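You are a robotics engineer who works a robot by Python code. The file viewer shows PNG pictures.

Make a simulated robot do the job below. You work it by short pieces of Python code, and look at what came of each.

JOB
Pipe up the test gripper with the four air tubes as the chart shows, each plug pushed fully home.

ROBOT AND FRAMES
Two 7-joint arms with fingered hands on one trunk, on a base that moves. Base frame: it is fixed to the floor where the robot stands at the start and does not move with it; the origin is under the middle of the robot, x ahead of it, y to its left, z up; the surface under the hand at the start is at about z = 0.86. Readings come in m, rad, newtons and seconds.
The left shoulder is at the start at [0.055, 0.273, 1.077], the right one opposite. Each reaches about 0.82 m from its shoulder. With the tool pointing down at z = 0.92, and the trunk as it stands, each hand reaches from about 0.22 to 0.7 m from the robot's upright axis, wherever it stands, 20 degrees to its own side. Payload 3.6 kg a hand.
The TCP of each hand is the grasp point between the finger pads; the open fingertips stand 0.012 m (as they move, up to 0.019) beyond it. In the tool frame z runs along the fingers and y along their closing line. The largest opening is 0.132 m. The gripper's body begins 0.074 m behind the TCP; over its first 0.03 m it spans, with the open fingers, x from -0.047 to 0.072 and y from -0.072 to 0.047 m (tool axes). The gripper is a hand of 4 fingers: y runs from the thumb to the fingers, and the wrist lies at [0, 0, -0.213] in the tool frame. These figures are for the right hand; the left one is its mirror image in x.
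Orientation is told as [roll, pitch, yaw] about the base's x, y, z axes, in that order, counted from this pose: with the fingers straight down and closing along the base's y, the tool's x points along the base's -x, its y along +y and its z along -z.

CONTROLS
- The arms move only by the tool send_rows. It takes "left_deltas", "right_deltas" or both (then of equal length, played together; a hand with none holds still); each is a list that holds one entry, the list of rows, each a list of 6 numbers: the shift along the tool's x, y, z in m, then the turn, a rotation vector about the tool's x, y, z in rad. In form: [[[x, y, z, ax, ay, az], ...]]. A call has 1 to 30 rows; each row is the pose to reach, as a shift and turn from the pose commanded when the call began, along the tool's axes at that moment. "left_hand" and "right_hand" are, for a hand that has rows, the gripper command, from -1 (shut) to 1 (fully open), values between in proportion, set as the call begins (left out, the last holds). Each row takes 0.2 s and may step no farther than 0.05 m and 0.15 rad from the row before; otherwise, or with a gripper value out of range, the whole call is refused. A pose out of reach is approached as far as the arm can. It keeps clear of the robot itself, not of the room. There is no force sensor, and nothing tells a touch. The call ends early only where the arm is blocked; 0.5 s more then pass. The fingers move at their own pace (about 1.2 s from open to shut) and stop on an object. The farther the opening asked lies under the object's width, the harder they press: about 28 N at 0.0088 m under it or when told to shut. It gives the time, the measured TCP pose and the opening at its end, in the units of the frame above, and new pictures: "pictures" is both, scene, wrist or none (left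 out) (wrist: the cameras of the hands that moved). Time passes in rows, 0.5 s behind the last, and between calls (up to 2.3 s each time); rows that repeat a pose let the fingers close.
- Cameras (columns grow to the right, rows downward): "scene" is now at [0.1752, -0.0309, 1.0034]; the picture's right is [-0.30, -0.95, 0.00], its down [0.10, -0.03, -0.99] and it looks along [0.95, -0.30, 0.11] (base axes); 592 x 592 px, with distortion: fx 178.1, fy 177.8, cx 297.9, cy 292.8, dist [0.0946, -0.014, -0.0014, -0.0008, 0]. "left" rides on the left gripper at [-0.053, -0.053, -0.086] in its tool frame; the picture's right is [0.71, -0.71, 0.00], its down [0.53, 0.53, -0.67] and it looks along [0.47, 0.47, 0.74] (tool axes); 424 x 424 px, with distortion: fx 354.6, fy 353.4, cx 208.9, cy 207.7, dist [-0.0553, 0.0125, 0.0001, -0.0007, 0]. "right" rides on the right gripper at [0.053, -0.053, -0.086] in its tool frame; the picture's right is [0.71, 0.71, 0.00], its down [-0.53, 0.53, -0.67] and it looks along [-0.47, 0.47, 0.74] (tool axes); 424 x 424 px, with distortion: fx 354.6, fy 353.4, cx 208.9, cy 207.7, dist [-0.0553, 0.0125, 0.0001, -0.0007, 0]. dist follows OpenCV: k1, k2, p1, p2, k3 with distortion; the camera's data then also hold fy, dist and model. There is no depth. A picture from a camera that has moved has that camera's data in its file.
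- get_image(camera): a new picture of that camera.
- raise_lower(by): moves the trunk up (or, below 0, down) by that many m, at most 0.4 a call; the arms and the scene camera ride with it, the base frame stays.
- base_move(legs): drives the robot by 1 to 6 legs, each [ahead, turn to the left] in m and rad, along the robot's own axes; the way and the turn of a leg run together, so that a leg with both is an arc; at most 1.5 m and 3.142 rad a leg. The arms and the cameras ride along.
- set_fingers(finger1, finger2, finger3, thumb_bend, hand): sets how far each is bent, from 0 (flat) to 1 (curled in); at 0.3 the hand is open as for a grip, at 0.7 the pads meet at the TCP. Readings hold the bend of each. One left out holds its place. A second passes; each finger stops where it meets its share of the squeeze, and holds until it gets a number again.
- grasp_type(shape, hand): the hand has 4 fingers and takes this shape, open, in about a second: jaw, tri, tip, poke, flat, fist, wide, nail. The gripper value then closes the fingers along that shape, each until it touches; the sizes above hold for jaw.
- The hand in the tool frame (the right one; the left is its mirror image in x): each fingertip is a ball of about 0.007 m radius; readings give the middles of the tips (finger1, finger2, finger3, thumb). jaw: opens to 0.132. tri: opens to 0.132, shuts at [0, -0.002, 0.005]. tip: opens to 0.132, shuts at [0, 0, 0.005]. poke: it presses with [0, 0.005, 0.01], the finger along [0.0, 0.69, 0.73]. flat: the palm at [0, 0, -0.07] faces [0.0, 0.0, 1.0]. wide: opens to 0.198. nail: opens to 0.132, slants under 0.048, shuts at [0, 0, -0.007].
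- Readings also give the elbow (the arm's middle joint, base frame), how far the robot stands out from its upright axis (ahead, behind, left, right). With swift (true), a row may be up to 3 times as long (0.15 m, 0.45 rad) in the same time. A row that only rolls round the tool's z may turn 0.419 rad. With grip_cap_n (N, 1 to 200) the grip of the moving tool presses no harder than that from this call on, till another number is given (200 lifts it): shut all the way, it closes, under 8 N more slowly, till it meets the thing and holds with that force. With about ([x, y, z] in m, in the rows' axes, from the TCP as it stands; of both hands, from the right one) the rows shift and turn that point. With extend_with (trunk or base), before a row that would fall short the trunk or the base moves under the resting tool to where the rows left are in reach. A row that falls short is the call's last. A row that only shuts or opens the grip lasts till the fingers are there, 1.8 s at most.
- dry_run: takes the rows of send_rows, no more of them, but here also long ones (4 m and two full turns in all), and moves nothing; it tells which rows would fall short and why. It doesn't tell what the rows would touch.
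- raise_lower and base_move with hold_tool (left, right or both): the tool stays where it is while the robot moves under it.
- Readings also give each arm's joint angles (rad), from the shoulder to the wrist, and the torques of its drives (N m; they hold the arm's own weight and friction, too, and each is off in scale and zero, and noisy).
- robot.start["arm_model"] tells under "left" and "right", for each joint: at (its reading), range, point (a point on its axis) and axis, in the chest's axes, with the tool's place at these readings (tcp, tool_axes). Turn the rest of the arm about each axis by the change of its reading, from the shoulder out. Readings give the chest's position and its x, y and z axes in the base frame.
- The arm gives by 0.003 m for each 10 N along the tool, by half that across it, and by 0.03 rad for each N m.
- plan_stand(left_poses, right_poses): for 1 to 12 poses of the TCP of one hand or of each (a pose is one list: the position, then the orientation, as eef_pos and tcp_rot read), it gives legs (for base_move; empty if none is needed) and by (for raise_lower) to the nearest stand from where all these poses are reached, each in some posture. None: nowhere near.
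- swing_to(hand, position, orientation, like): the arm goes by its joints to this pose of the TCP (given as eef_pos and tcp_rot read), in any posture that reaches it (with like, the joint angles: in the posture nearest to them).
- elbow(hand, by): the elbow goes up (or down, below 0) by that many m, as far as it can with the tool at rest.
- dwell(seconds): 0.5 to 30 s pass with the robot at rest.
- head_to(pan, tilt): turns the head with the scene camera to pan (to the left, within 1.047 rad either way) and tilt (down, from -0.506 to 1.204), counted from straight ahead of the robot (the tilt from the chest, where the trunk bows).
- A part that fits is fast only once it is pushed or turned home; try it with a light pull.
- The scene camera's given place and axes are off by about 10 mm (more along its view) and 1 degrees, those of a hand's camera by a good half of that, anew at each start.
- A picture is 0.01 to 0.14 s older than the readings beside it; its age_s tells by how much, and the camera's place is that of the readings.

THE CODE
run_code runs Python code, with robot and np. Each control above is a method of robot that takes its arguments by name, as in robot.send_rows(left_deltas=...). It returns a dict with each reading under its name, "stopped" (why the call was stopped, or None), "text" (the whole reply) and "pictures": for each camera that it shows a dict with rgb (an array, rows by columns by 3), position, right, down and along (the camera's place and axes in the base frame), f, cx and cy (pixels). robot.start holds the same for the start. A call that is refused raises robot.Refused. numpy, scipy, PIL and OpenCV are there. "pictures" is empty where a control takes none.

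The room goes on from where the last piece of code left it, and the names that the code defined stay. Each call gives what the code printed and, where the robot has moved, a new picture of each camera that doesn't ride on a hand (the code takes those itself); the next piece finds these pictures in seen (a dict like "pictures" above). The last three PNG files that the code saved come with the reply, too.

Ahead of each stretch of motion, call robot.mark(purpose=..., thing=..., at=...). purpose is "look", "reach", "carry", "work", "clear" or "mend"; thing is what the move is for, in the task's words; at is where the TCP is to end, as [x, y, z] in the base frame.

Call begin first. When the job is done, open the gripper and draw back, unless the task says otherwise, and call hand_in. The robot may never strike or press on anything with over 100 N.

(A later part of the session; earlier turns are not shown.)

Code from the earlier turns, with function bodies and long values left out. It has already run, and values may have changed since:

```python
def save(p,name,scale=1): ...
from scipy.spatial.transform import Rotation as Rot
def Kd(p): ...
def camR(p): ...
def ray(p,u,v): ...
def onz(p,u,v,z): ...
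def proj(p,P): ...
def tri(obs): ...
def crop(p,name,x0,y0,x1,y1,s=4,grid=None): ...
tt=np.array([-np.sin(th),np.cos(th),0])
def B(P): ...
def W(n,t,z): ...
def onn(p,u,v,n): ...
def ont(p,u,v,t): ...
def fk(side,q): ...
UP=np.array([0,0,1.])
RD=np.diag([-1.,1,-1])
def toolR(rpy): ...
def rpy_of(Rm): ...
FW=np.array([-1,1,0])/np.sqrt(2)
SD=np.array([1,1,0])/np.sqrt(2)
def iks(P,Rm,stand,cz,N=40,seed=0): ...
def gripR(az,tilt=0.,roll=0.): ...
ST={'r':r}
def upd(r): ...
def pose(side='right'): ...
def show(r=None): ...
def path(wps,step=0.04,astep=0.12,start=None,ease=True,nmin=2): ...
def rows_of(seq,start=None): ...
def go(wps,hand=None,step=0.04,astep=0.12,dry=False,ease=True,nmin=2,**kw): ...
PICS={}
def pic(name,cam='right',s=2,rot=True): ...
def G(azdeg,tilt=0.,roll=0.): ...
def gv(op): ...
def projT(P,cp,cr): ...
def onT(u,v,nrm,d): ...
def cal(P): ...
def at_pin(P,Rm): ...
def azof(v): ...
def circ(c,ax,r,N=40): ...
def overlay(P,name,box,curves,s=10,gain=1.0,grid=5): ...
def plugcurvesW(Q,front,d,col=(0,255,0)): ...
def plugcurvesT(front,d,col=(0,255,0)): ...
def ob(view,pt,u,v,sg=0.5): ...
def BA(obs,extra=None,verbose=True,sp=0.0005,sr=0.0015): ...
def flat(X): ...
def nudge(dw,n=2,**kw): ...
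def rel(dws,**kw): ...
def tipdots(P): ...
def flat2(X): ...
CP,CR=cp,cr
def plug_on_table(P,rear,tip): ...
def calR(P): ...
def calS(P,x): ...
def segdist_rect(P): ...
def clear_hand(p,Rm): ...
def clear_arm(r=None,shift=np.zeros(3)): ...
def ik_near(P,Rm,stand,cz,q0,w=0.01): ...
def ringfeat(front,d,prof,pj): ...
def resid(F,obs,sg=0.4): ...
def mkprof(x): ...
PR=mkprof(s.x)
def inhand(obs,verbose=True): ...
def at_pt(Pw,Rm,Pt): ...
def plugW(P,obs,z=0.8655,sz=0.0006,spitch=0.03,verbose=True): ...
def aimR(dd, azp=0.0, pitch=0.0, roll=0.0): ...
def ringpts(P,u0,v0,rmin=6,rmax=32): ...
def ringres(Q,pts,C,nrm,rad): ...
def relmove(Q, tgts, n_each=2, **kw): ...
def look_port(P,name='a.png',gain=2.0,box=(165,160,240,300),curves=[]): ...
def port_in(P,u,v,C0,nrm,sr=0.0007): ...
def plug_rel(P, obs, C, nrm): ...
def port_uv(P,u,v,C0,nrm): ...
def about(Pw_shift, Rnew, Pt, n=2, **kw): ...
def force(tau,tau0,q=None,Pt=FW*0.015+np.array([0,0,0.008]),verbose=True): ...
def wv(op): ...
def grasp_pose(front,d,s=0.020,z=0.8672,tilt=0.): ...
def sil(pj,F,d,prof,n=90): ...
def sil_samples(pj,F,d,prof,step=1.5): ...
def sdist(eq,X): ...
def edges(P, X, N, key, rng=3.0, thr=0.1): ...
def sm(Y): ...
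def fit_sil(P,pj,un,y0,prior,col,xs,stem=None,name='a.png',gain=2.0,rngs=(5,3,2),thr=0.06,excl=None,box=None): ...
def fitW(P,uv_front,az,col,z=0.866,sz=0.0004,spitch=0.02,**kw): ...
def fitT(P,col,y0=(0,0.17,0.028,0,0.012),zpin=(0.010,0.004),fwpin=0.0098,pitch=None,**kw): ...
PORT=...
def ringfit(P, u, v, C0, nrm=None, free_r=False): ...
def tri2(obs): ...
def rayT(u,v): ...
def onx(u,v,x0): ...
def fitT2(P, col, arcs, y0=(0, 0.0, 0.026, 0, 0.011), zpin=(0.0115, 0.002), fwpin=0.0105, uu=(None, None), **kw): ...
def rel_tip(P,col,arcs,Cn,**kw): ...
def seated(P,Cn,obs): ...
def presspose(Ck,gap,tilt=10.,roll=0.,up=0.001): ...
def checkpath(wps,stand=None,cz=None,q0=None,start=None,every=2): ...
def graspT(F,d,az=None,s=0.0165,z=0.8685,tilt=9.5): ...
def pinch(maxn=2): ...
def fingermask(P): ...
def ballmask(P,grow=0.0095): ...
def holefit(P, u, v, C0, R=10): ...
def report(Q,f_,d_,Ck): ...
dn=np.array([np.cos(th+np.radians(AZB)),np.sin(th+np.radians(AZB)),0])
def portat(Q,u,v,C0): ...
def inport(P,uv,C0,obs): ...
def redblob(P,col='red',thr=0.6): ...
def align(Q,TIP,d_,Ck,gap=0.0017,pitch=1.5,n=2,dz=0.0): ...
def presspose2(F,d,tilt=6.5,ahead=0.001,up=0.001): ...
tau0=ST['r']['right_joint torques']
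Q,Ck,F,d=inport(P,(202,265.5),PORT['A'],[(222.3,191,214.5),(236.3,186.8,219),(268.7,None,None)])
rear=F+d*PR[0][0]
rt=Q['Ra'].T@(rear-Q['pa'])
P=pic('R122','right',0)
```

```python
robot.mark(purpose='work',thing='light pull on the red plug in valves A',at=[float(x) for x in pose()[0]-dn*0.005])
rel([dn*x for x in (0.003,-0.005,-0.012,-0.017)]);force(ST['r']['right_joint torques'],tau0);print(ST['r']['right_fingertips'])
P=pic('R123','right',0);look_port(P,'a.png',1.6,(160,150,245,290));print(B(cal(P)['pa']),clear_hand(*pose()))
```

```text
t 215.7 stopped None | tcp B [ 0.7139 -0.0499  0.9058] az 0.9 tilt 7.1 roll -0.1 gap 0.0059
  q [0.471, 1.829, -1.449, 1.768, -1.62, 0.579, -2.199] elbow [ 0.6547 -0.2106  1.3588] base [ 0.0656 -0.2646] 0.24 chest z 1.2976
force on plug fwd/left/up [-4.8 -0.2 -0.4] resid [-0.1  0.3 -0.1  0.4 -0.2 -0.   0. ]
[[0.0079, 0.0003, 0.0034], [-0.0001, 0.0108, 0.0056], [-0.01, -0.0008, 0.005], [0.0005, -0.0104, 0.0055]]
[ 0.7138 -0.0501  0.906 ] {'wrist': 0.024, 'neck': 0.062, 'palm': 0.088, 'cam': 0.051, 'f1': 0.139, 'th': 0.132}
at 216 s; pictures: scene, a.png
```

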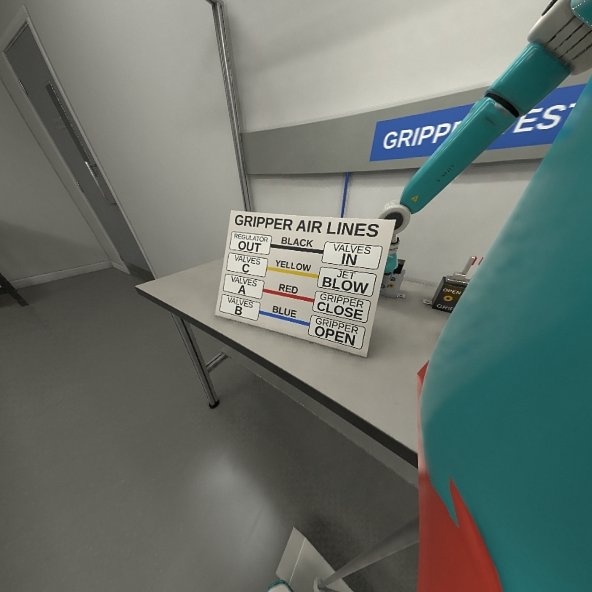

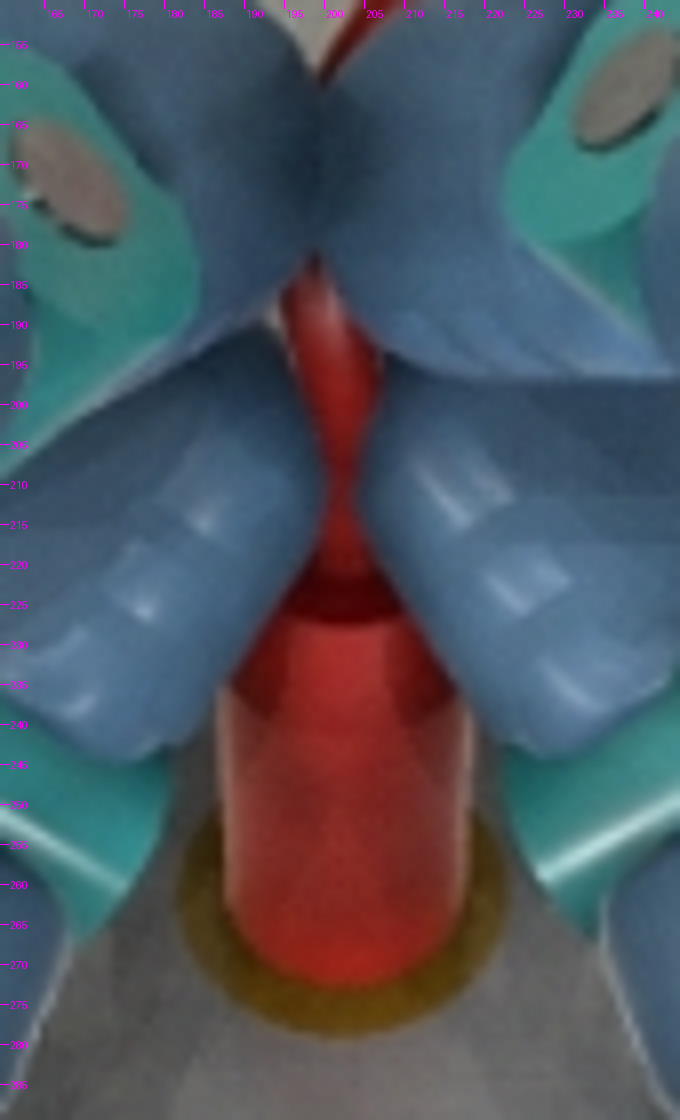

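```python
p,Rm=pose()
wps=[(p-dn*0.003+UP*0.012,G(0,5)),(W(0.705,-0.04,0.945),G(0,1)),(W(0.703,0.03,0.975),G(-3,0)),(W(0.708,0.13,1.03),G(-10,0))]
checkpath(wps)
robot.mark(purpose='clear',thing='red plug in valves A',at=[float(x) for x in wps[-1][0]])
go(wps,hand=-0.66,step=0.025)
P=pic('R124','right',2);print(clear_hand(*pose()),clear_arm())
robot.mark(purpose='reach',thing='second plug of the red tube',at=[float(x) for x in W(0.708,0.48,1.03)])
r=upd(robot.base_move(legs=[[0.35,0.0]]));show()
P=pic('R125','right',2);S=pic('s5','scene',0);crop(S,'a.png',220,220,380,330,6,10)
```

```text
[ 0.711 -0.05   0.919] az 0 wrist 0.03 forearm 0.042 err 0.0002 q [ 0.47  1.86 -1.44  1.77 -1.5   0.59 -2.29] elbow [ 0.65 -0.21  1.37]
[ 0.703 -0.021  0.957] az -1 cam 0.026 forearm 0.067 err 0.0001 q [ 0.54  1.9  -1.39  1.74 -1.3   0.73 -2.44] elbow [ 0.65 -0.21  1.38]
[0.703 0.033 0.976] az -3 cam 0.027 forearm 0.089 err 0.0001 q [ 0.64  1.81 -1.32  1.62 -1.29  0.9  -2.4 ] elbow [ 0.65 -0.19  1.36]
[0.704 0.081 1.001] az -7 cam 0.026 forearm 0.112 err 0.0001 q [ 0.75  1.72 -1.27  1.49 -1.3   1.06 -2.34] elbow [ 0.65 -0.17  1.35]
[0.707 0.122 1.025] az -9 cam 0.034 forearm 0.135 err 0.0001 q [ 0.85  1.63 -1.24  1.34 -1.32  1.19 -2.31] elbow [ 0.65 -0.14  1.34]
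[0.708 0.13  1.03 ] az -10 cam 0.037 forearm 0.139 err 0.0 q [ 0.87  1.61 -1.23  1.31 -1.33  1.22 -2.31] elbow [ 0.64 -0.14  1.34]
t 218.4 stopped None | tcp B [0.7068 0.1304 1.0287] az -9.9 tilt -0.3 roll -0.1 gap 0.0336
  q [0.915, 1.614, -1.283, 1.312, -1.311, 1.211, -2.309] elbow [ 0.6417 -0.1361  1.3385] base [ 0.0656 -0.2647] 0.24 chest z 1.2981
{'wrist': 0.128, 'neck': 0.113, 'palm': 0.087, 'cam': 0.037, 'f1': 0.116, 'th': 0.07} (np.float64(0.138), np.float64(0.16))
t 220.8 stopped None | tcp B [0.7074 0.472  1.0296] az -10.3 tilt -0.4 roll 0.1 gap 0.0336
  q [0.915, 1.614, -1.283, 1.314, -1.312, 1.211, -2.307] elbow [0.6448 0.2078 1.3369] base [0.0671 0.0837] 0.01 chest z 1.2986
at 221 s; pictures: scene, R124.png, R125.png, a.png
```

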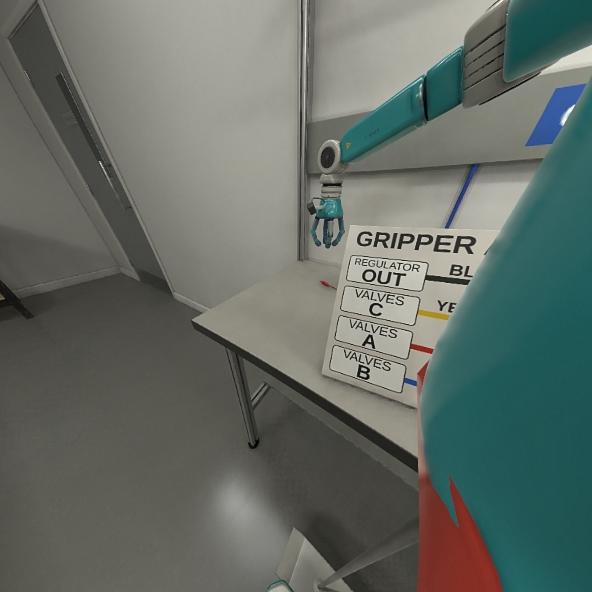

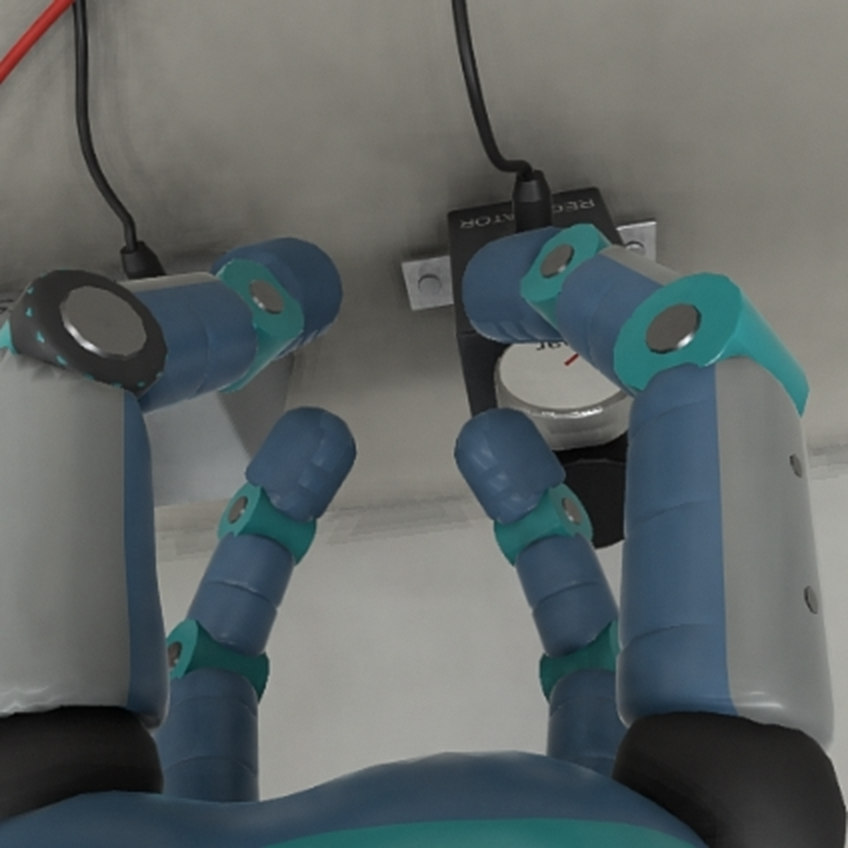

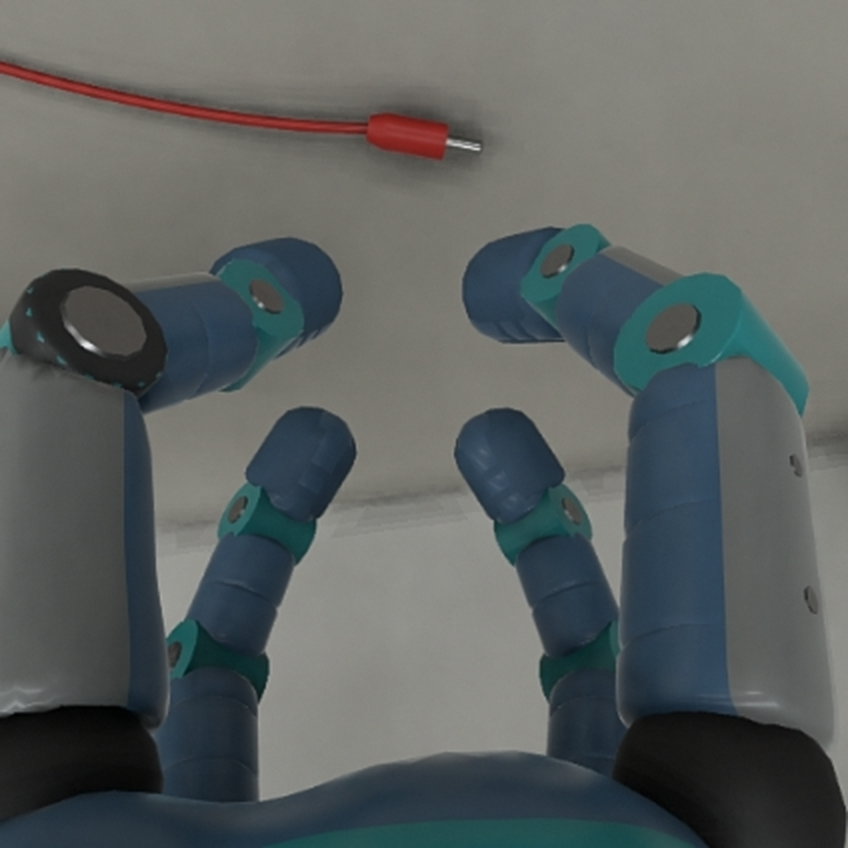

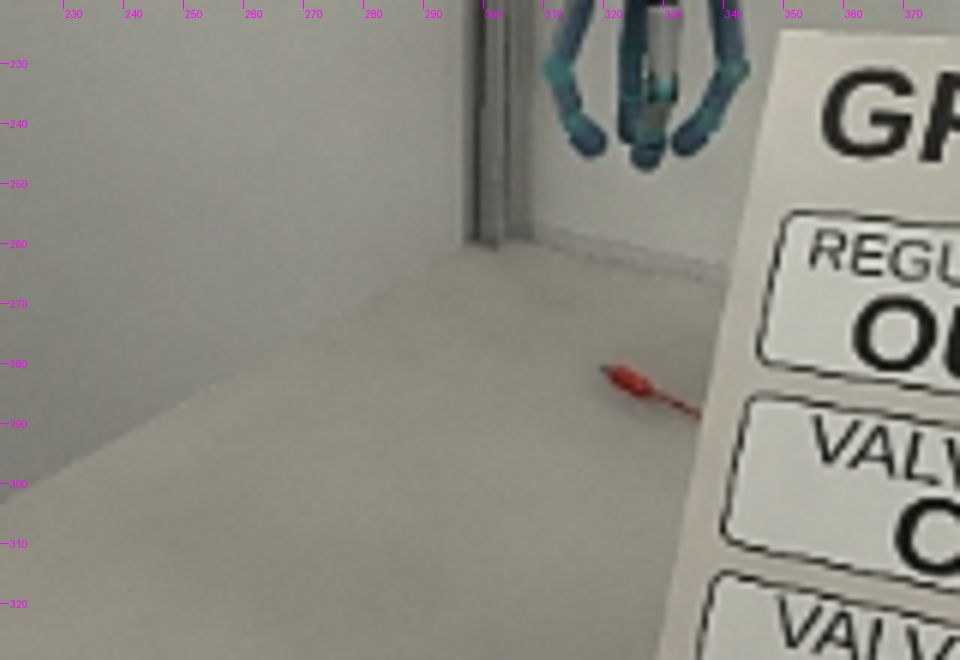

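```python
P=PICS['R125']
FR2,dR2=fitW(P,(222,71),72,'red',name='a.png',gain=1.3,rngs=(4,2,2),box=(160,30,260,110))
az2=azof(dR2)
tg=graspT(FR2,dR2,z=0.867,tilt=8)
p,Rm=pose()
def turn(p0,a0,t0,p1,a1,t1,n):
    return [(p0+(p1-p0)*i/n,G(a0+(a1-a0)*i/n,t0+(t1-t0)*i/n)) for i in range(1,n+1)]
w1=turn(p,-10,0,tg[0]+UP*0.03,az2-360,8,6)+[tg]
q=checkpath(w1,every=6)
print('carry')
w2=[(tg[0]+UP*0.03,tg[1]),(W(0.70,0.36,0.94),G(55,2)),(W(0.695,0.25,0.94),G(45,1)),(W(0.695,0.15,0.94),G(25,0)),(W(0.698,0.05,0.94),G(5,0)),(W(0.70,-0.06,0.94),G(0,0)),(W(0.70,-0.2,0.93),G(0,1)),(W(0.715,-0.277,0.917),G(0,2))]
q=checkpath(w2,q0=q,start=tg,every=2)
```

```text
edge pts 62 rms px 0.13 mean 0.02 sd [0.0002 0.0002 0.0005 0.0147 0.02  ]
front [0.7283 0.4819 0.866 ] az 69.0 pitch -0.1
[0.708 0.472 1.028] az -14 th 0.14 forearm 0.186 err 0.0001 q [ 0.9   1.63 -1.29  1.34 -1.31  1.19 -2.24] elbow [0.65 0.21 1.34]
[0.709 0.469 1.009] az -54 palm 0.175 forearm 0.177 err 0.0001 q [ 0.9   1.6  -1.34  1.32 -1.33  1.16 -1.53] elbow [0.65 0.21 1.33]
[0.71  0.467 0.991] az -95 palm 0.179 forearm 0.168 err 0.0001 q [ 0.9   1.56 -1.38  1.27 -1.3   1.15 -0.86] elbow [0.64 0.22 1.32]
[0.712 0.464 0.972] az -135 palm 0.185 forearm 0.162 err 0.0001 q [ 0.89  1.53 -1.41  1.2  -1.22  1.12 -0.22] elbow [0.64 0.23 1.31]
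[0.713 0.461 0.953] az -176 wrist 0.189 forearm 0.156 err 0.0001 q [ 0.86  1.51 -1.45  1.17 -1.14  1.04  0.41] elbow [0.64 0.23 1.31]
[0.715 0.459 0.935] az 144 wrist 0.18 forearm 0.15 err 0.0001 q [ 0.84  1.53 -1.51  1.2  -1.08  0.91  1.08] elbow [0.64 0.22 1.31]
[0.716 0.456 0.918] az 103 wrist 0.163 forearm 0.142 err 0.0002 q [ 0.86  1.54 -1.61  1.27 -1.11  0.74  1.84] elbow [0.65 0.22 1.31]
[0.718 0.454 0.883] az 69 wrist 0.149 forearm 0.123 err 0.0001 q [ 0.88  1.48 -1.72  1.27 -1.21  0.61  2.56] elbow [0.64 0.23 1.3 ]
[0.718 0.454 0.87 ] az 69 wrist 0.151 forearm 0.117 err 0.0001 q [ 0.86  1.45 -1.72  1.24 -1.19  0.59  2.54] elbow [0.64 0.23 1.29]
carry
[0.718 0.454 0.887] az 69 wrist 0.149 forearm 0.124 err 0.0001 q [ 0.89  1.49 -1.72  1.28 -1.21  0.62  2.56] elbow [0.64 0.23 1.3 ]
[0.712 0.429 0.924] az 63 wrist 0.139 forearm 0.138 err 0.0002 q [ 0.95  1.62 -1.74  1.44 -1.26  0.69  2.72] elbow [0.65 0.21 1.33]
[0.7   0.362 0.94 ] az 55 cam 0.12 forearm 0.131 err 0.0002 q [ 0.94  1.79 -1.78  1.66 -1.32  0.69  2.91] elbow [0.65 0.16 1.36]
[0.696 0.305 0.94 ] az 50 cam 0.102 forearm 0.119 err 0.0001 q [ 0.89  1.9  -1.83  1.8  -1.37  0.6   3.  ] elbow [0.65 0.13 1.38]
[0.695 0.246 0.94 ] az 44 cam 0.086 forearm 0.11 err 0.0031 q [ 0.78  2.   -1.85  1.89 -1.33  0.49  3.  ] elbow [0.65 0.1  1.4 ]
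[0.695 0.188 0.94 ] az 33 cam 0.068 forearm 0.1 err 0.0034 q [ 0.4   2.07 -1.66  1.95 -1.16  0.32  3.  ] elbow [0.64 0.1  1.42]
[0.695 0.13  0.94 ] az 21 cam 0.055 forearm 0.086 err 0.0007 q [ 0.39  2.11 -1.83  1.99 -0.96  0.19  2.92] elbow [0.63 0.09 1.43]
[0.697 0.072 0.94 ] az 9 cam 0.045 forearm 0.077 err 0.001 q [ 0.74  2.17 -2.29  1.96 -0.68  0.16  2.69] elbow [0.63 0.06 1.43]
[0.699 0.014 0.94 ] az 3 cam 0.036 forearm 0.067 err 0.0046 q [ 0.92  2.24 -2.57  1.9  -0.34  0.18  2.32] elbow [0.62 0.03 1.43]
[ 0.7   -0.044  0.94 ] az 1 cam 0.027 forearm 0.058 err 0.0024 q [ 0.55  2.03 -2.57  1.82  1.05  0.42  1.06] elbow [0.64 0.08 1.41]
[ 0.699 -0.103  0.939] az 0 cam 0.033 forearm 0.058 err 0.0004 q [ 0.25  1.83 -2.57  1.73  1.36  0.74  0.84] elbow [0.66 0.09 1.36]
[ 0.697 -0.161  0.934] az 0 wrist 0.077 forearm 0.065 err 0.0002 q [-0.01  1.63 -2.55  1.59  1.53  0.99  0.79] elbow [0.66 0.08 1.3 ]
[ 0.703 -0.218  0.928] az 0 f1 0.121 forearm 0.064 err 0.0002 q [-0.25  1.46 -2.5   1.39  1.63  1.16  0.83] elbow [0.65 0.04 1.26]
[ 0.713 -0.267  0.919] az 0 f1 0.161 forearm 0.051 err 0.0002 q [-0.44  1.3  -2.45  1.14  1.7   1.24  0.92] elbow [ 0.64 -0.    1.23]
[ 0.715 -0.277  0.917] az 0 f1 0.17 forearm 0.047 err 0.0001 q [-0.48  1.27 -2.44  1.08  1.72  1.25  0.95] elbow [ 0.63 -0.01  1.22]
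at 221 s; pictures: a.png
```

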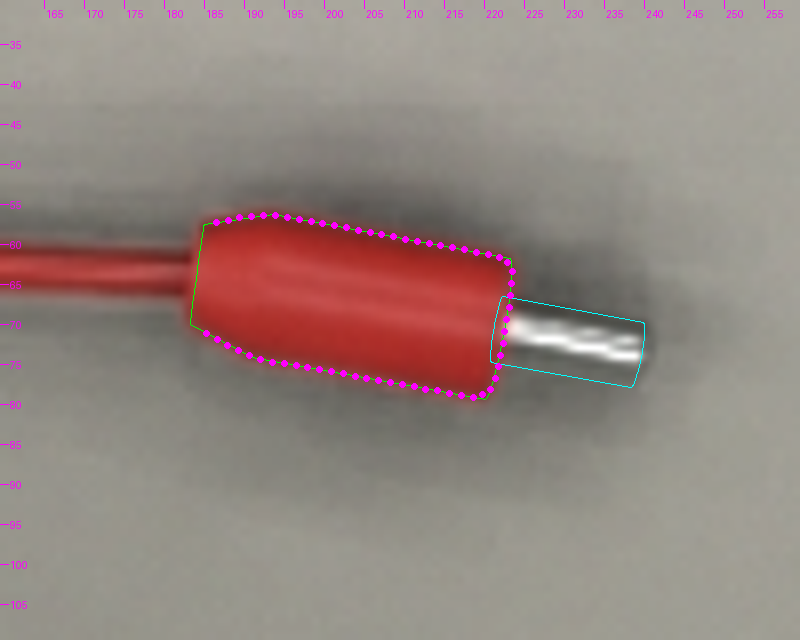

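```python
r=ST['r'];stand=r['robot x, y, heading'];cz=r['chest position'][2];q0=np.array(r['right_joint angles'])
pre=(tg[0]+UP*0.075,tg[1])
q1,e,pts=ik_near(pre[0],pre[1],stand,cz,np.array([0.92,1.58,-1.55,1.33,1.85,-0.85,-0.6]));print(q1.round(2),e)
C=Rot.from_euler('z',stand[2]).as_matrix();cp=np.array([stand[0],stand[1],cz])
for s_ in np.linspace(0,1,11):
    p_,R_,_,_=fk('right',q0+(q1-q0)*s_);p_=C@p_+cp;R_=C@R_;c=clear_hand(p_,R_)
    print(round(s_,1),B(p_).round(3),'cam',B(p_+R_@CP).round(3),'chart',min(c.values()))
w2=[tg,(tg[0]+UP*0.03,tg[1]),(W(0.70,0.40,0.94),G(20,2)),(W(0.695,0.3,0.94),G(3,1))]
checkpath(w2,q0=q1,start=pre,every=3)
```

```text
[ 0.88  1.62 -1.57  1.41  1.84 -0.75 -0.52] 0.00016668572809862763
0.0 [0.707 0.476 1.033] cam [0.633 0.491 1.122] chart 0.14
0.1 [0.658 0.517 1.034] cam [0.616 0.533 1.143] chart 0.147
0.2 [0.628 0.559 1.052] cam [0.624 0.571 1.169] chart 0.173
0.3 [0.625 0.598 1.075] cam [0.658 0.596 1.188] chart 0.186
0.4 [0.645 0.625 1.092] cam [0.707 0.602 1.19 ] chart 0.18
0.5 [0.682 0.637 1.096] cam [0.757 0.587 1.171] chart 0.174
0.6 [0.724 0.629 1.081] cam [0.793 0.551 1.134] chart 0.168
0.7 [0.757 0.602 1.049] cam [0.803 0.502 1.09 ] chart 0.163
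0.8 [0.77  0.558 1.01 ] cam [0.784 0.448 1.051] chart 0.158
0.9 [0.757 0.504 0.971] cam [0.741 0.402 1.026] chart 0.154
1.0 [0.718 0.451 0.945] cam [0.684 0.37  1.023] chart 0.15
[0.718 0.454 0.917] az 69 wrist 0.148 forearm 0.135 err 0.0001 q [ 0.84  1.56 -1.58  1.36  1.85 -0.7  -0.53] elbow [0.65 0.21 1.31]
[0.718 0.454 0.89 ] az 69 wrist 0.148 forearm 0.124 err 0.0001 q [ 0.8   1.5  -1.58  1.29  1.86 -0.66 -0.55] elbow [0.64 0.22 1.29]
[0.715 0.447 0.922] az 53 wrist 0.145 forearm 0.136 err 0.0001 q [ 0.87  1.57 -1.6   1.38  1.82 -0.75 -0.22] elbow [0.65 0.21 1.32]
[0.707 0.425 0.937] az 35 cam 0.123 forearm 0.138 err 0.0001 q [ 0.9   1.64 -1.63  1.48  1.8  -0.79  0.14] elbow [0.65 0.2  1.34]
[0.699 0.391 0.94 ] az 17 cam 0.103 forearm 0.133 err 0.0001 q [ 0.89  1.72 -1.66  1.59  1.8  -0.78  0.46] elbow [0.65 0.18 1.35]
[0.695 0.312 0.94 ] az 5 cam 0.087 forearm 0.12 err 0.0001 q [ 0.82  1.88 -1.73  1.79  1.77 -0.64  0.67] elbow [0.65 0.14 1.38]
[0.695 0.3   0.94 ] az 3 cam 0.085 forearm 0.117 err 0.0 q [ 0.8   1.91 -1.74  1.81  1.77 -0.62  0.69] elbow [0.65 0.13 1.38]
at 221 s; pictures: none, as the robot has not moved
```

```python
def rpy(Rm): return [float(x) for x in Rot.from_matrix(Rm@RD.T).as_euler('xyz')]
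robot.mark(purpose='reach',thing='second plug of the red tube',at=[float(x) for x in tg[0]])
try:
    r=upd(robot.swing_to(hand='right',position=[float(x) for x in pre[0]],orientation=rpy(pre[1]),like=[float(x) for x in q1]));show()
    P=pic('R126','right',2)
except robot.Refused as e: print('refused',e)
```

```text
t 225.3 stopped None | tcp B [0.7177 0.4536 0.9452] az 69.2 tilt 7.8 roll -0.0 gap 0.0336
  q [0.81, 1.616, -1.457, 1.4, 1.813, -0.794, -0.52] elbow [0.6488 0.195  1.3247] base [0.0671 0.0837] 0.13 chest z 1.2977
at 225 s; pictures: scene, R126.png
```

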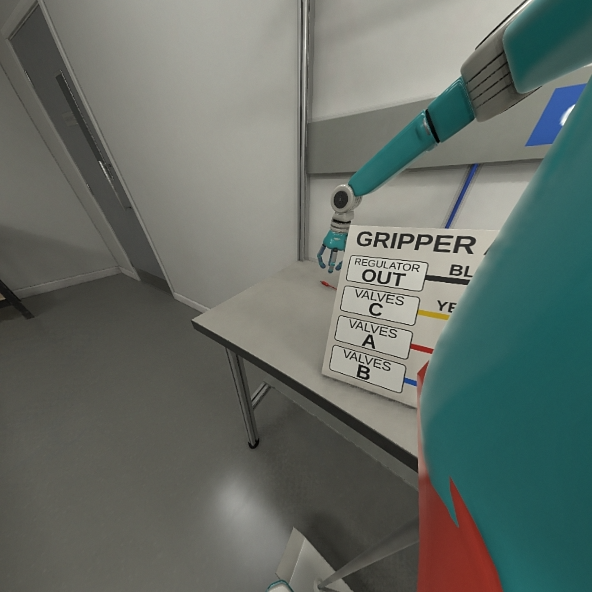

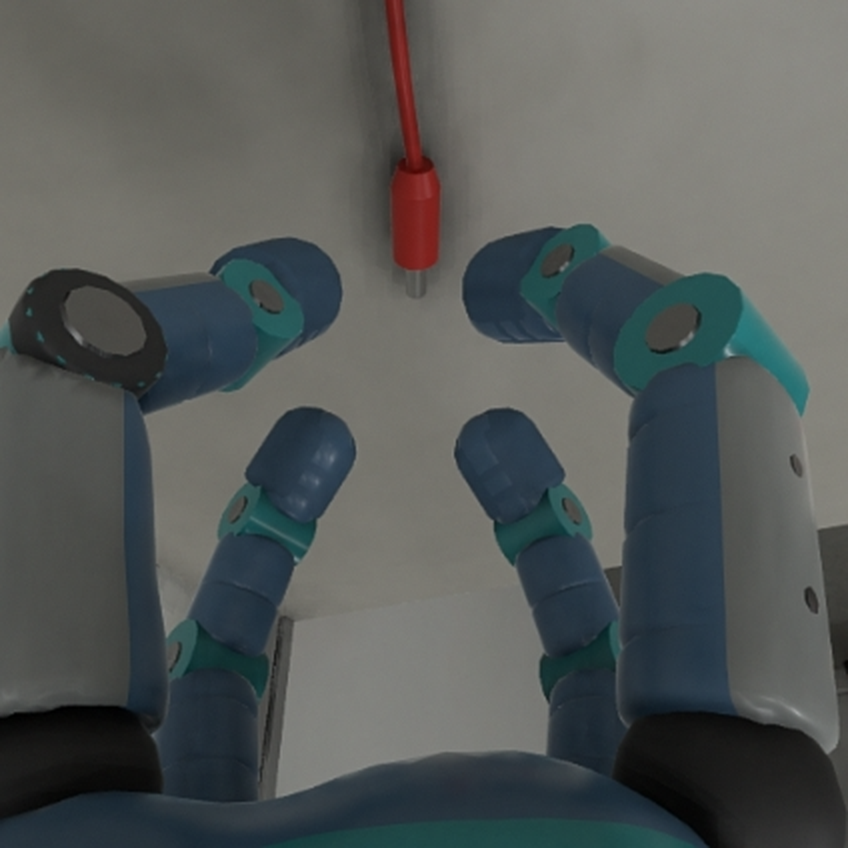

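```python
P=PICS['R126'];Q=cal(P)
F,d=fitW(P,(208,131),69,'red',gain=1.3,sz=0.0005,name='b.png')
r=upd(robot.set_fingers(finger1=0.0,thumb_bend=0.0,hand='right'))
tg=graspT(F,d,z=0.8672,s=0.0175,tilt=8)
relmove(Q,[(tg[0]+UP*0.007,tg[1])],5,step=0.02)
P=pic('R127','right',0);Q=cal(P);print(P['tips'])
F,d=fitW(P,proj(Q,F[None])[0],69,'red',z=0.866,sz=0.0008,gain=1.3)
fr,dd=fitT(P,'red',y0=(0,0.14,0.03,0,0.016),zpin=(0.013,0.01),pitch=(8,1.0),fwpin=0.013,gain=1.3)
```

```text
edge pts 79 rms px 0.11 mean 0.05 sd [0.0002 0.0004 0.0005 0.0089 0.0191]
front [0.7265 0.483  0.8661] az 69.1 pitch 0.1
t 228.0 stopped None | tcp B [0.716  0.4531 0.8765] az 68.9 tilt 8.1 roll 0.1 gap 0.1258
  q [0.747, 1.471, -1.511, 1.265, 1.827, -0.668, -0.545] elbow [0.6411 0.215  1.2843] base [0.0671 0.0837] 0.01 chest z 1.2966
[[ 0.0983 -0.0006 -0.011 ]
 [ 0.0007  0.0241  0.0049]
 [-0.0228  0.0001  0.0052]
 [-0.0003 -0.1015 -0.0149]]
edge pts 89 rms px 0.11 mean -0.04 sd [0.0003 0.0007 0.0005 0.0066 0.0165]
front [0.7261 0.4824 0.8656] az 69.3 pitch -0.2
edge pts 88 rms px 0.1 mean -0.0 sd [0.0067 0.0154 0.0007 0.0001 0.0007]
yaw 0.4 level at tilt 8.1 front fw/side/z [0.0292 0.0006 0.0154] axis at pinch side/z 0.0005 0.0131
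at 228 s; pictures: scene, b.png, a.png
```

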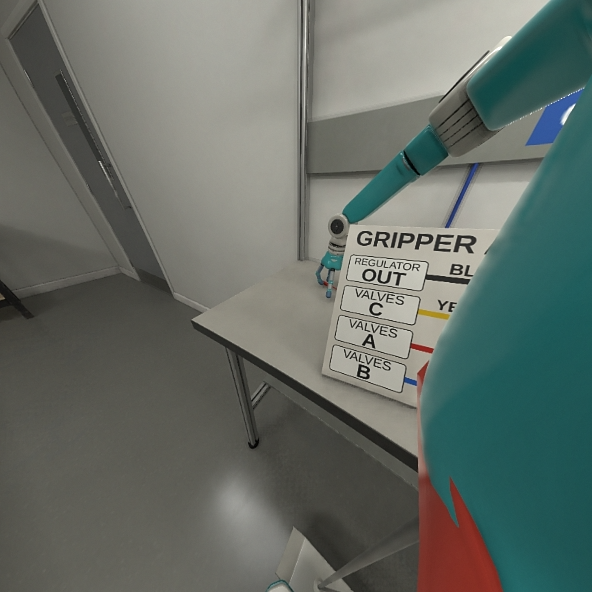

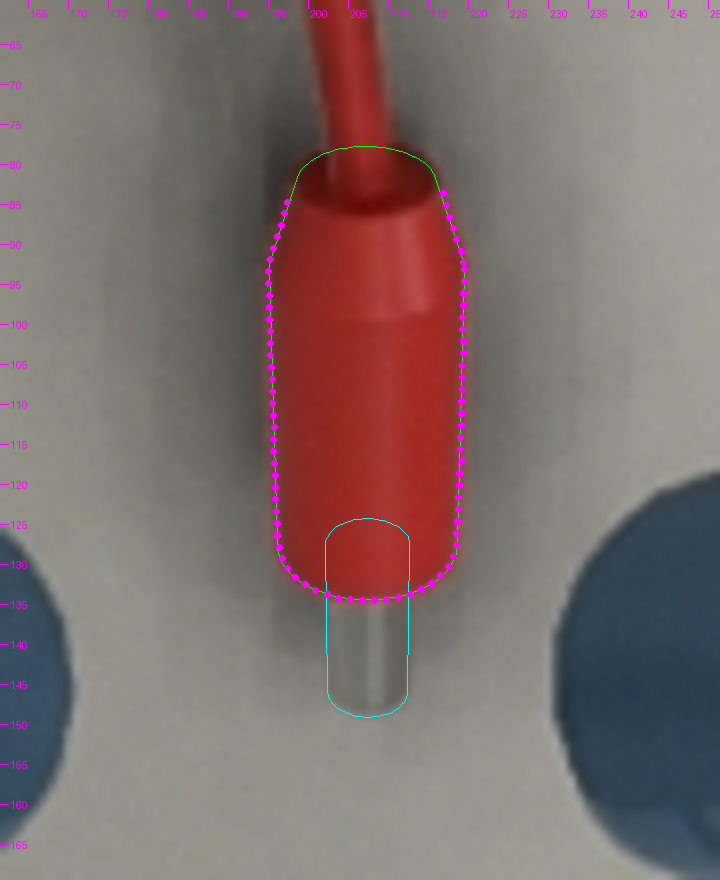

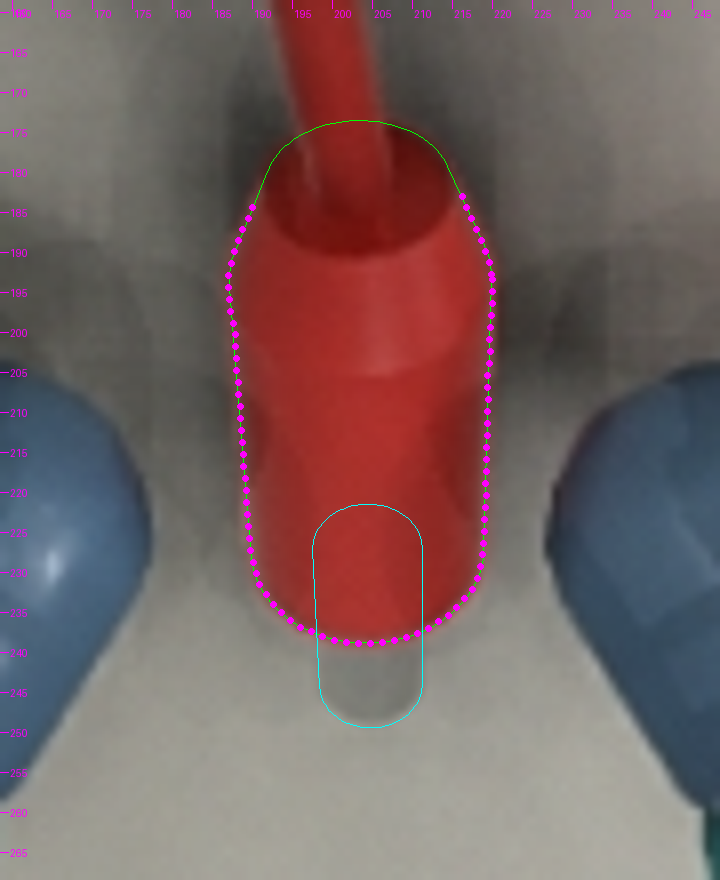

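```python
def seat(fr,dd,side=0.0,fw=0.031,z=0.0058,n=2):
    # shift the hand so that the lying plug comes to the wanted place in it
    Rm=pose()[1];pin=fr-dd*(fr@FW-0.013)/(dd@FW)
    e=Rm@(FW*(fr@FW-fw)+SD*(pin@SD-side)+np.array([0,0,pin[2]-z]));print('shift',B(e)*1e3)
    return rel([e*[1,1,0.5],e][-n:])
seat(fr,dd)
P=pic('R128','right',0);Q=cal(P);print(B(Q['pa']),P['tips'][1:3])
fr,dd=fitT(P,'red',y0=(0,0.14,0.03,0,0.010),zpin=(0.007,0.01),pitch=(8,1.0),fwpin=0.013,gain=1.3)
```

```text
shift [-0.7728 -0.535  -7.5197]
t 229.1 stopped None | tcp B [0.7142 0.4537 0.8696] az 68.9 tilt 8.2 roll 0.0 gap 0.1275
  q [0.738, 1.456, -1.511, 1.251, 1.827, -0.658, -0.546] elbow [0.6433 0.2188 1.2772] base [0.0671 0.0837] 0.01 chest z 1.2966
[0.7146 0.4533 0.8706] [[ 0.0007  0.0241  0.0049]
 [-0.0228  0.0001  0.0052]]
edge pts 87 rms px 0.11 mean -0.0 sd [0.0066 0.0151 0.0007 0.0001 0.0006]
yaw 0.3 level at tilt 8.0 front fw/side/z [ 0.0308 -0.0005  0.0098] axis at pinch side/z -0.0005 0.0073
at 229 s; pictures: scene, a.png
```

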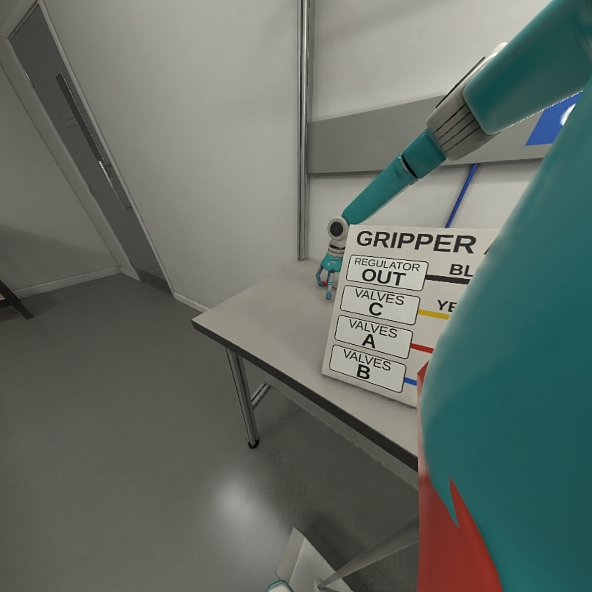

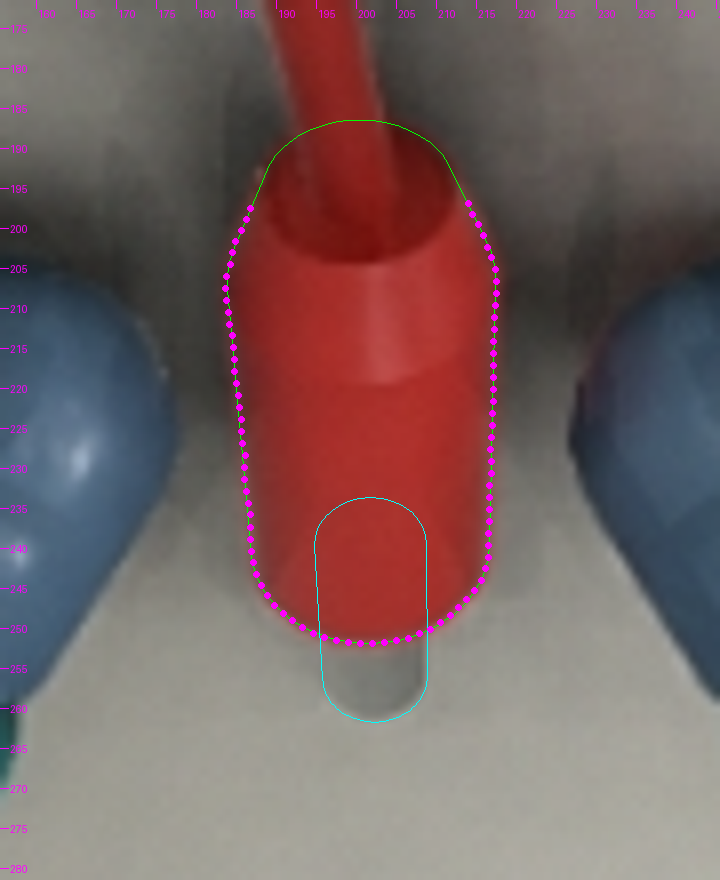

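```python
cmd=(Q['pa']-UP*0.001,Q['Ra'])
pinch()
P=pic('R129','right',0);Q=cal(P);print(B(Q['pa']))
fr,dd=fitT(P,'red',y0=(0.0,0.1,0.028,0,0.012),zpin=(0.011,0.003),fwpin=0.011,gain=1.6,excl=ballmask(P,0.0075))
```

```text
rho [0.0142 0.0166] z [0.009 0.008] tcp z 0.8743
[0.714  0.4577 0.8747]
edge pts 44 rms px 0.09 mean 0.01 sd [0.008  0.0533 0.0019 0.0001 0.0015]
yaw 5.6 level at tilt 9.6 front fw/side/z [0.0266 0.0003 0.0128] axis at pinch side/z -0.0012 0.0102
at 230 s; pictures: scene, a.png
```

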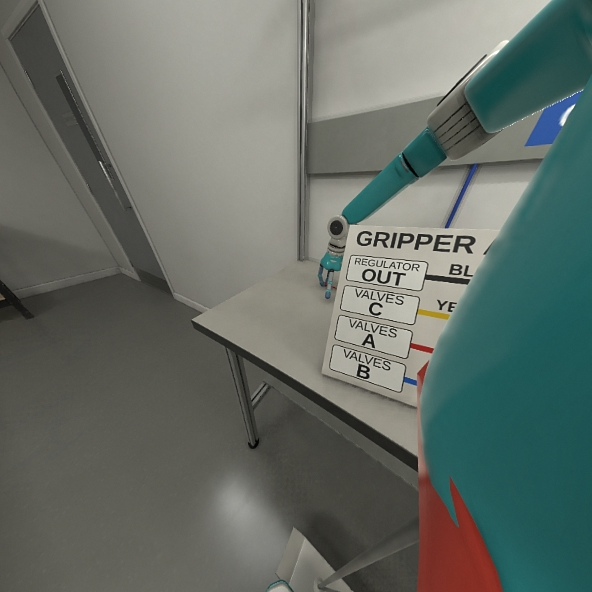

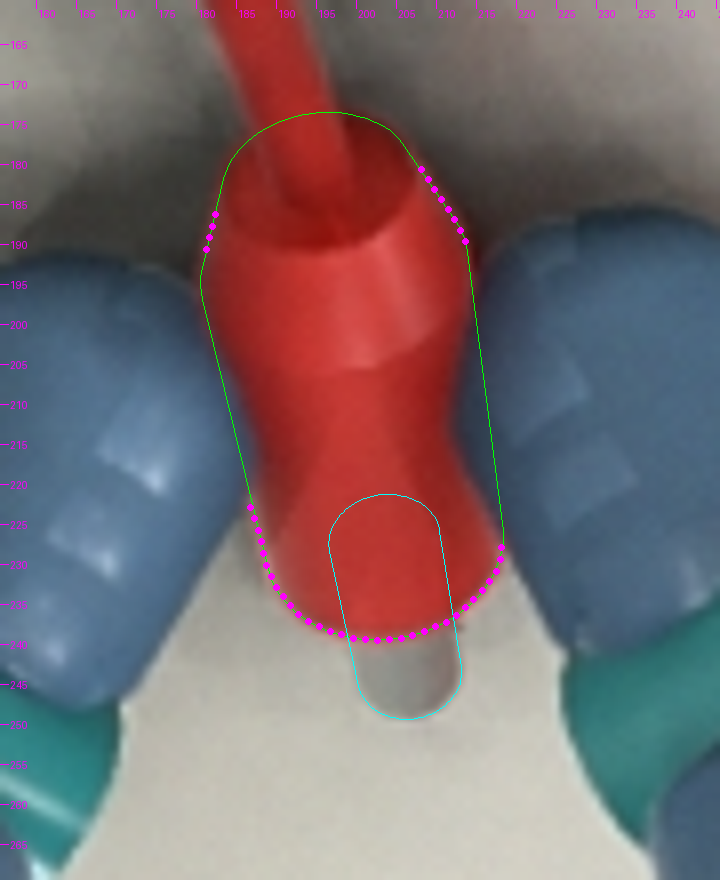

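```python
wps=[(cmd[0]+UP*0.02,cmd[1]),(W(0.705,0.455,0.918),G(45,5)),(W(0.694,0.455,0.938),G(0,1))]
robot.mark(purpose='carry',thing='second plug of the red tube',at=[float(x) for x in W(0.718,-0.277,0.916)])
seq=path(wps,step=0.025,astep=0.14,start=cmd);print(len(seq))
upd(robot.send_rows(right_deltas=[rows_of(seq,cmd)]));show()
P=pic('R130','right',2);print(ST['r']['right_fingertips'][1:3])
fr,dd=fitT(P,'red',y0=(0.05,0.03,0.027,0,0.013),zpin=(0.012,0.003),fwpin=0.011,gain=1.6,excl=ballmask(P,0.0075))
p,Rm=pose();dist=B(p)[1]-0.045;print(dist,clear_hand(p-tt*dist,Rm),clear_arm(shift=-tt*dist))
```

```text
12
t 233.0 stopped None | tcp B [0.6953 0.4556 0.9382] az 0.1 tilt 0.9 roll -0.2 gap 0.1274
  q [0.894, 1.525, -1.515, 1.333, 1.826, -0.944, 0.709] elbow [0.6412 0.2199 1.3139] base [0.0671 0.0837] 0.01 chest z 1.3027
[[0.0003, 0.0131, 0.0108], [-0.0166, 0.0001, 0.008]]
edge pts 42 rms px 0.09 mean -0.01 sd [0.0115 0.0561 0.0014 0.0001 0.001 ]
yaw 11.9 level at tilt 2.0 front fw/side/z [0.027  0.0011 0.0135] axis at pinch side/z -0.0022 0.013
0.4105621110393677 {'wrist': 0.053, 'neck': 0.067, 'palm': 0.082, 'cam': 0.04, 'f1': 0.123, 'th': 0.097} (np.float64(0.063), np.float64(0.163))
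at 233 s; pictures: scene, R130.png, a.png
```

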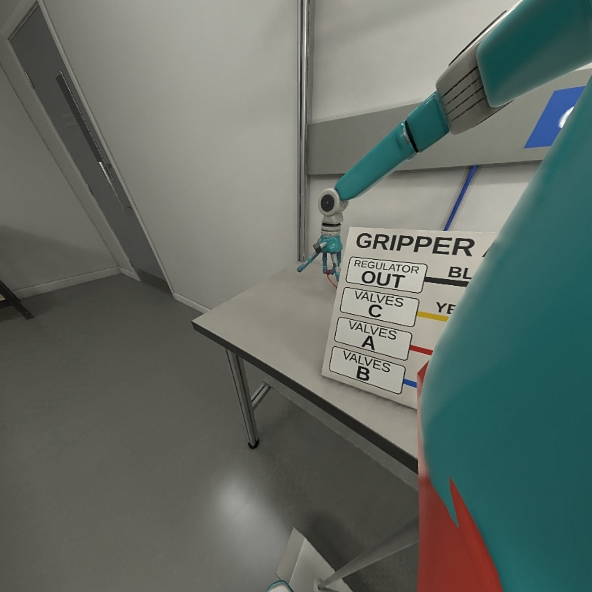

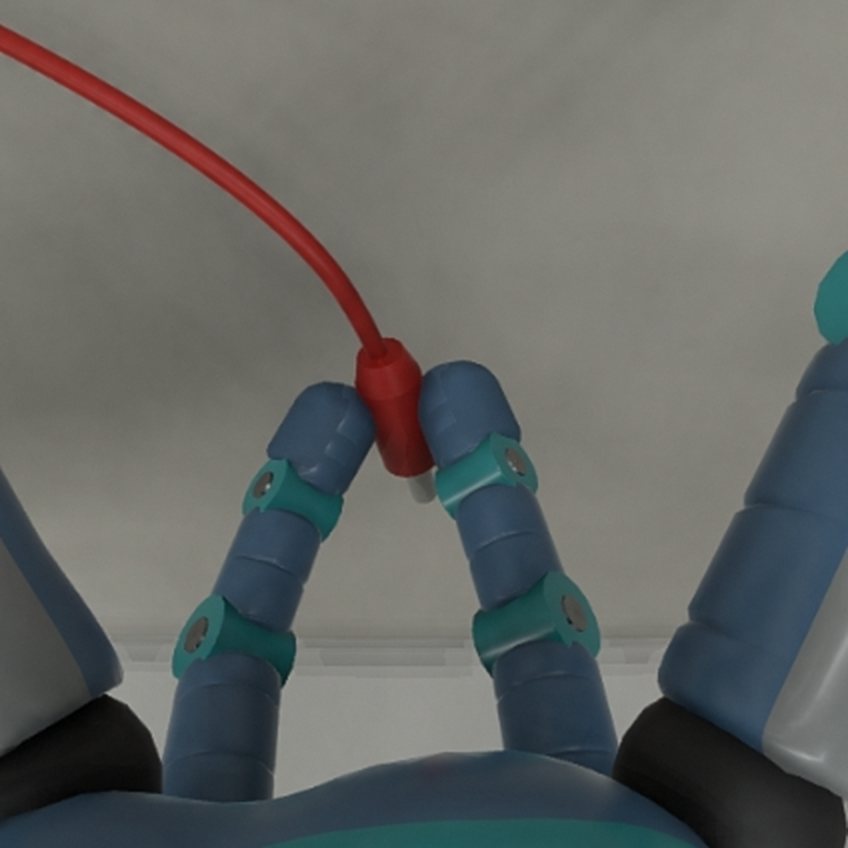

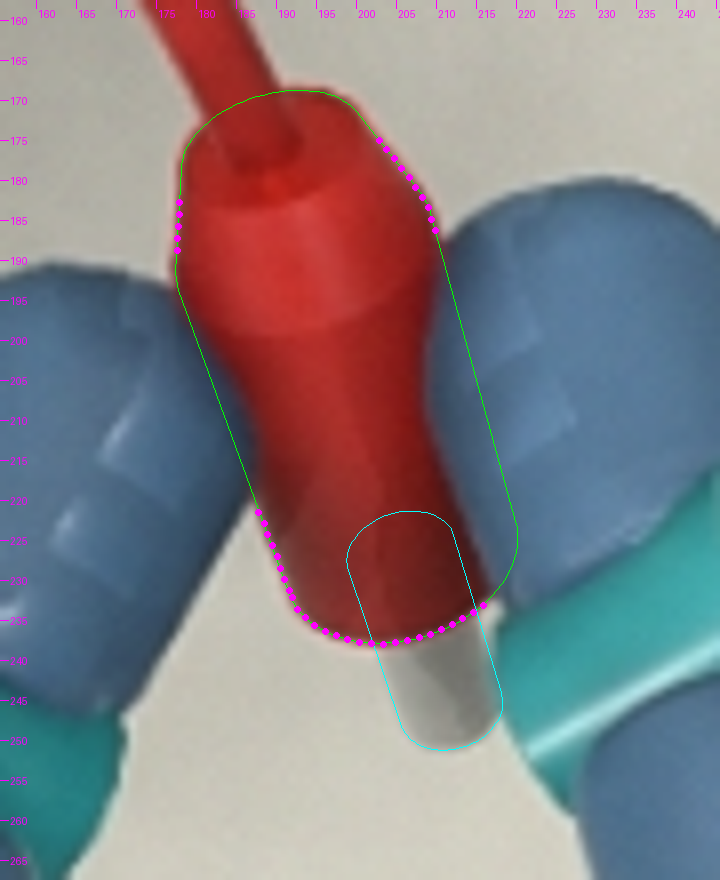

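```python
r=upd(robot.base_move(legs=[[-0.41,0.0]]));show()
P=pic('R131','right',2)
p,Rm=pose()
wps=[(W(0.700,-0.03,0.937),G(0,0)),(W(0.699,-0.10,0.937),G(-3,0)),(W(0.692,-0.17,0.937),G(-10,2))]
checkpath(wps,every=2)
try: fr,dd=fitT(P,'red',y0=(0.2,0.03,0.027,0.001,0.0135),zpin=(0.013,0.003),fwpin=0.011,gain=1.6,excl=ballmask(P,0.0075))
except Exception as e: print(e)
```

```text
t 236.1 stopped None | tcp B [0.6935 0.0401 0.9377] az -0.2 tilt 0.9 roll -0.3 gap 0.1274
  q [0.894, 1.527, -1.515, 1.337, 1.824, -0.942, 0.71] elbow [ 0.642  -0.1946  1.3153] base [ 0.064  -0.3328] -0.39 chest z 1.3013
[0.695 0.028 0.938] az 0 cam 0.037 forearm 0.06 err 0.0 q [ 0.88  1.55 -1.52  1.37  1.83 -0.92  0.71] elbow [ 0.64 -0.2   1.32]
[ 0.699 -0.021  0.937] az 0 cam 0.033 forearm 0.057 err 0.0001 q [ 0.81  1.67 -1.54  1.51  1.84 -0.83  0.69] elbow [ 0.65 -0.23  1.34]
[ 0.7   -0.07   0.937] az -2 cam 0.025 forearm 0.053 err 0.0001 q [ 0.75  1.78 -1.58  1.65  1.84 -0.73  0.71] elbow [ 0.65 -0.26  1.36]
[ 0.698 -0.119  0.937] az -5 cam 0.039 forearm 0.065 err 0.0001 q [ 0.69  1.89 -1.63  1.77  1.81 -0.62  0.78] elbow [ 0.65 -0.29  1.38]
[ 0.693 -0.161  0.937] az -9 cam 0.064 forearm 0.086 err 0.0002 q [ 0.64  1.96 -1.68  1.88  1.72 -0.52  0.91] elbow [ 0.65 -0.31  1.4 ]
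[ 0.692 -0.17   0.937] az -10 cam 0.07 forearm 0.091 err 0.0001 q [ 0.63  1.98 -1.69  1.9   1.7  -0.5   0.94] elbow [ 0.64 -0.31  1.4 ]
edge pts 41 rms px 0.1 mean 0.0 sd [0.0106 0.0541 0.0014 0.0001 0.001 ]
yaw 9.9 level at tilt 2.2 front fw/side/z [0.0267 0.0007 0.0132] axis at pinch side/z -0.0021 0.0126
at 236 s; pictures: scene, R131.png, a.png
```

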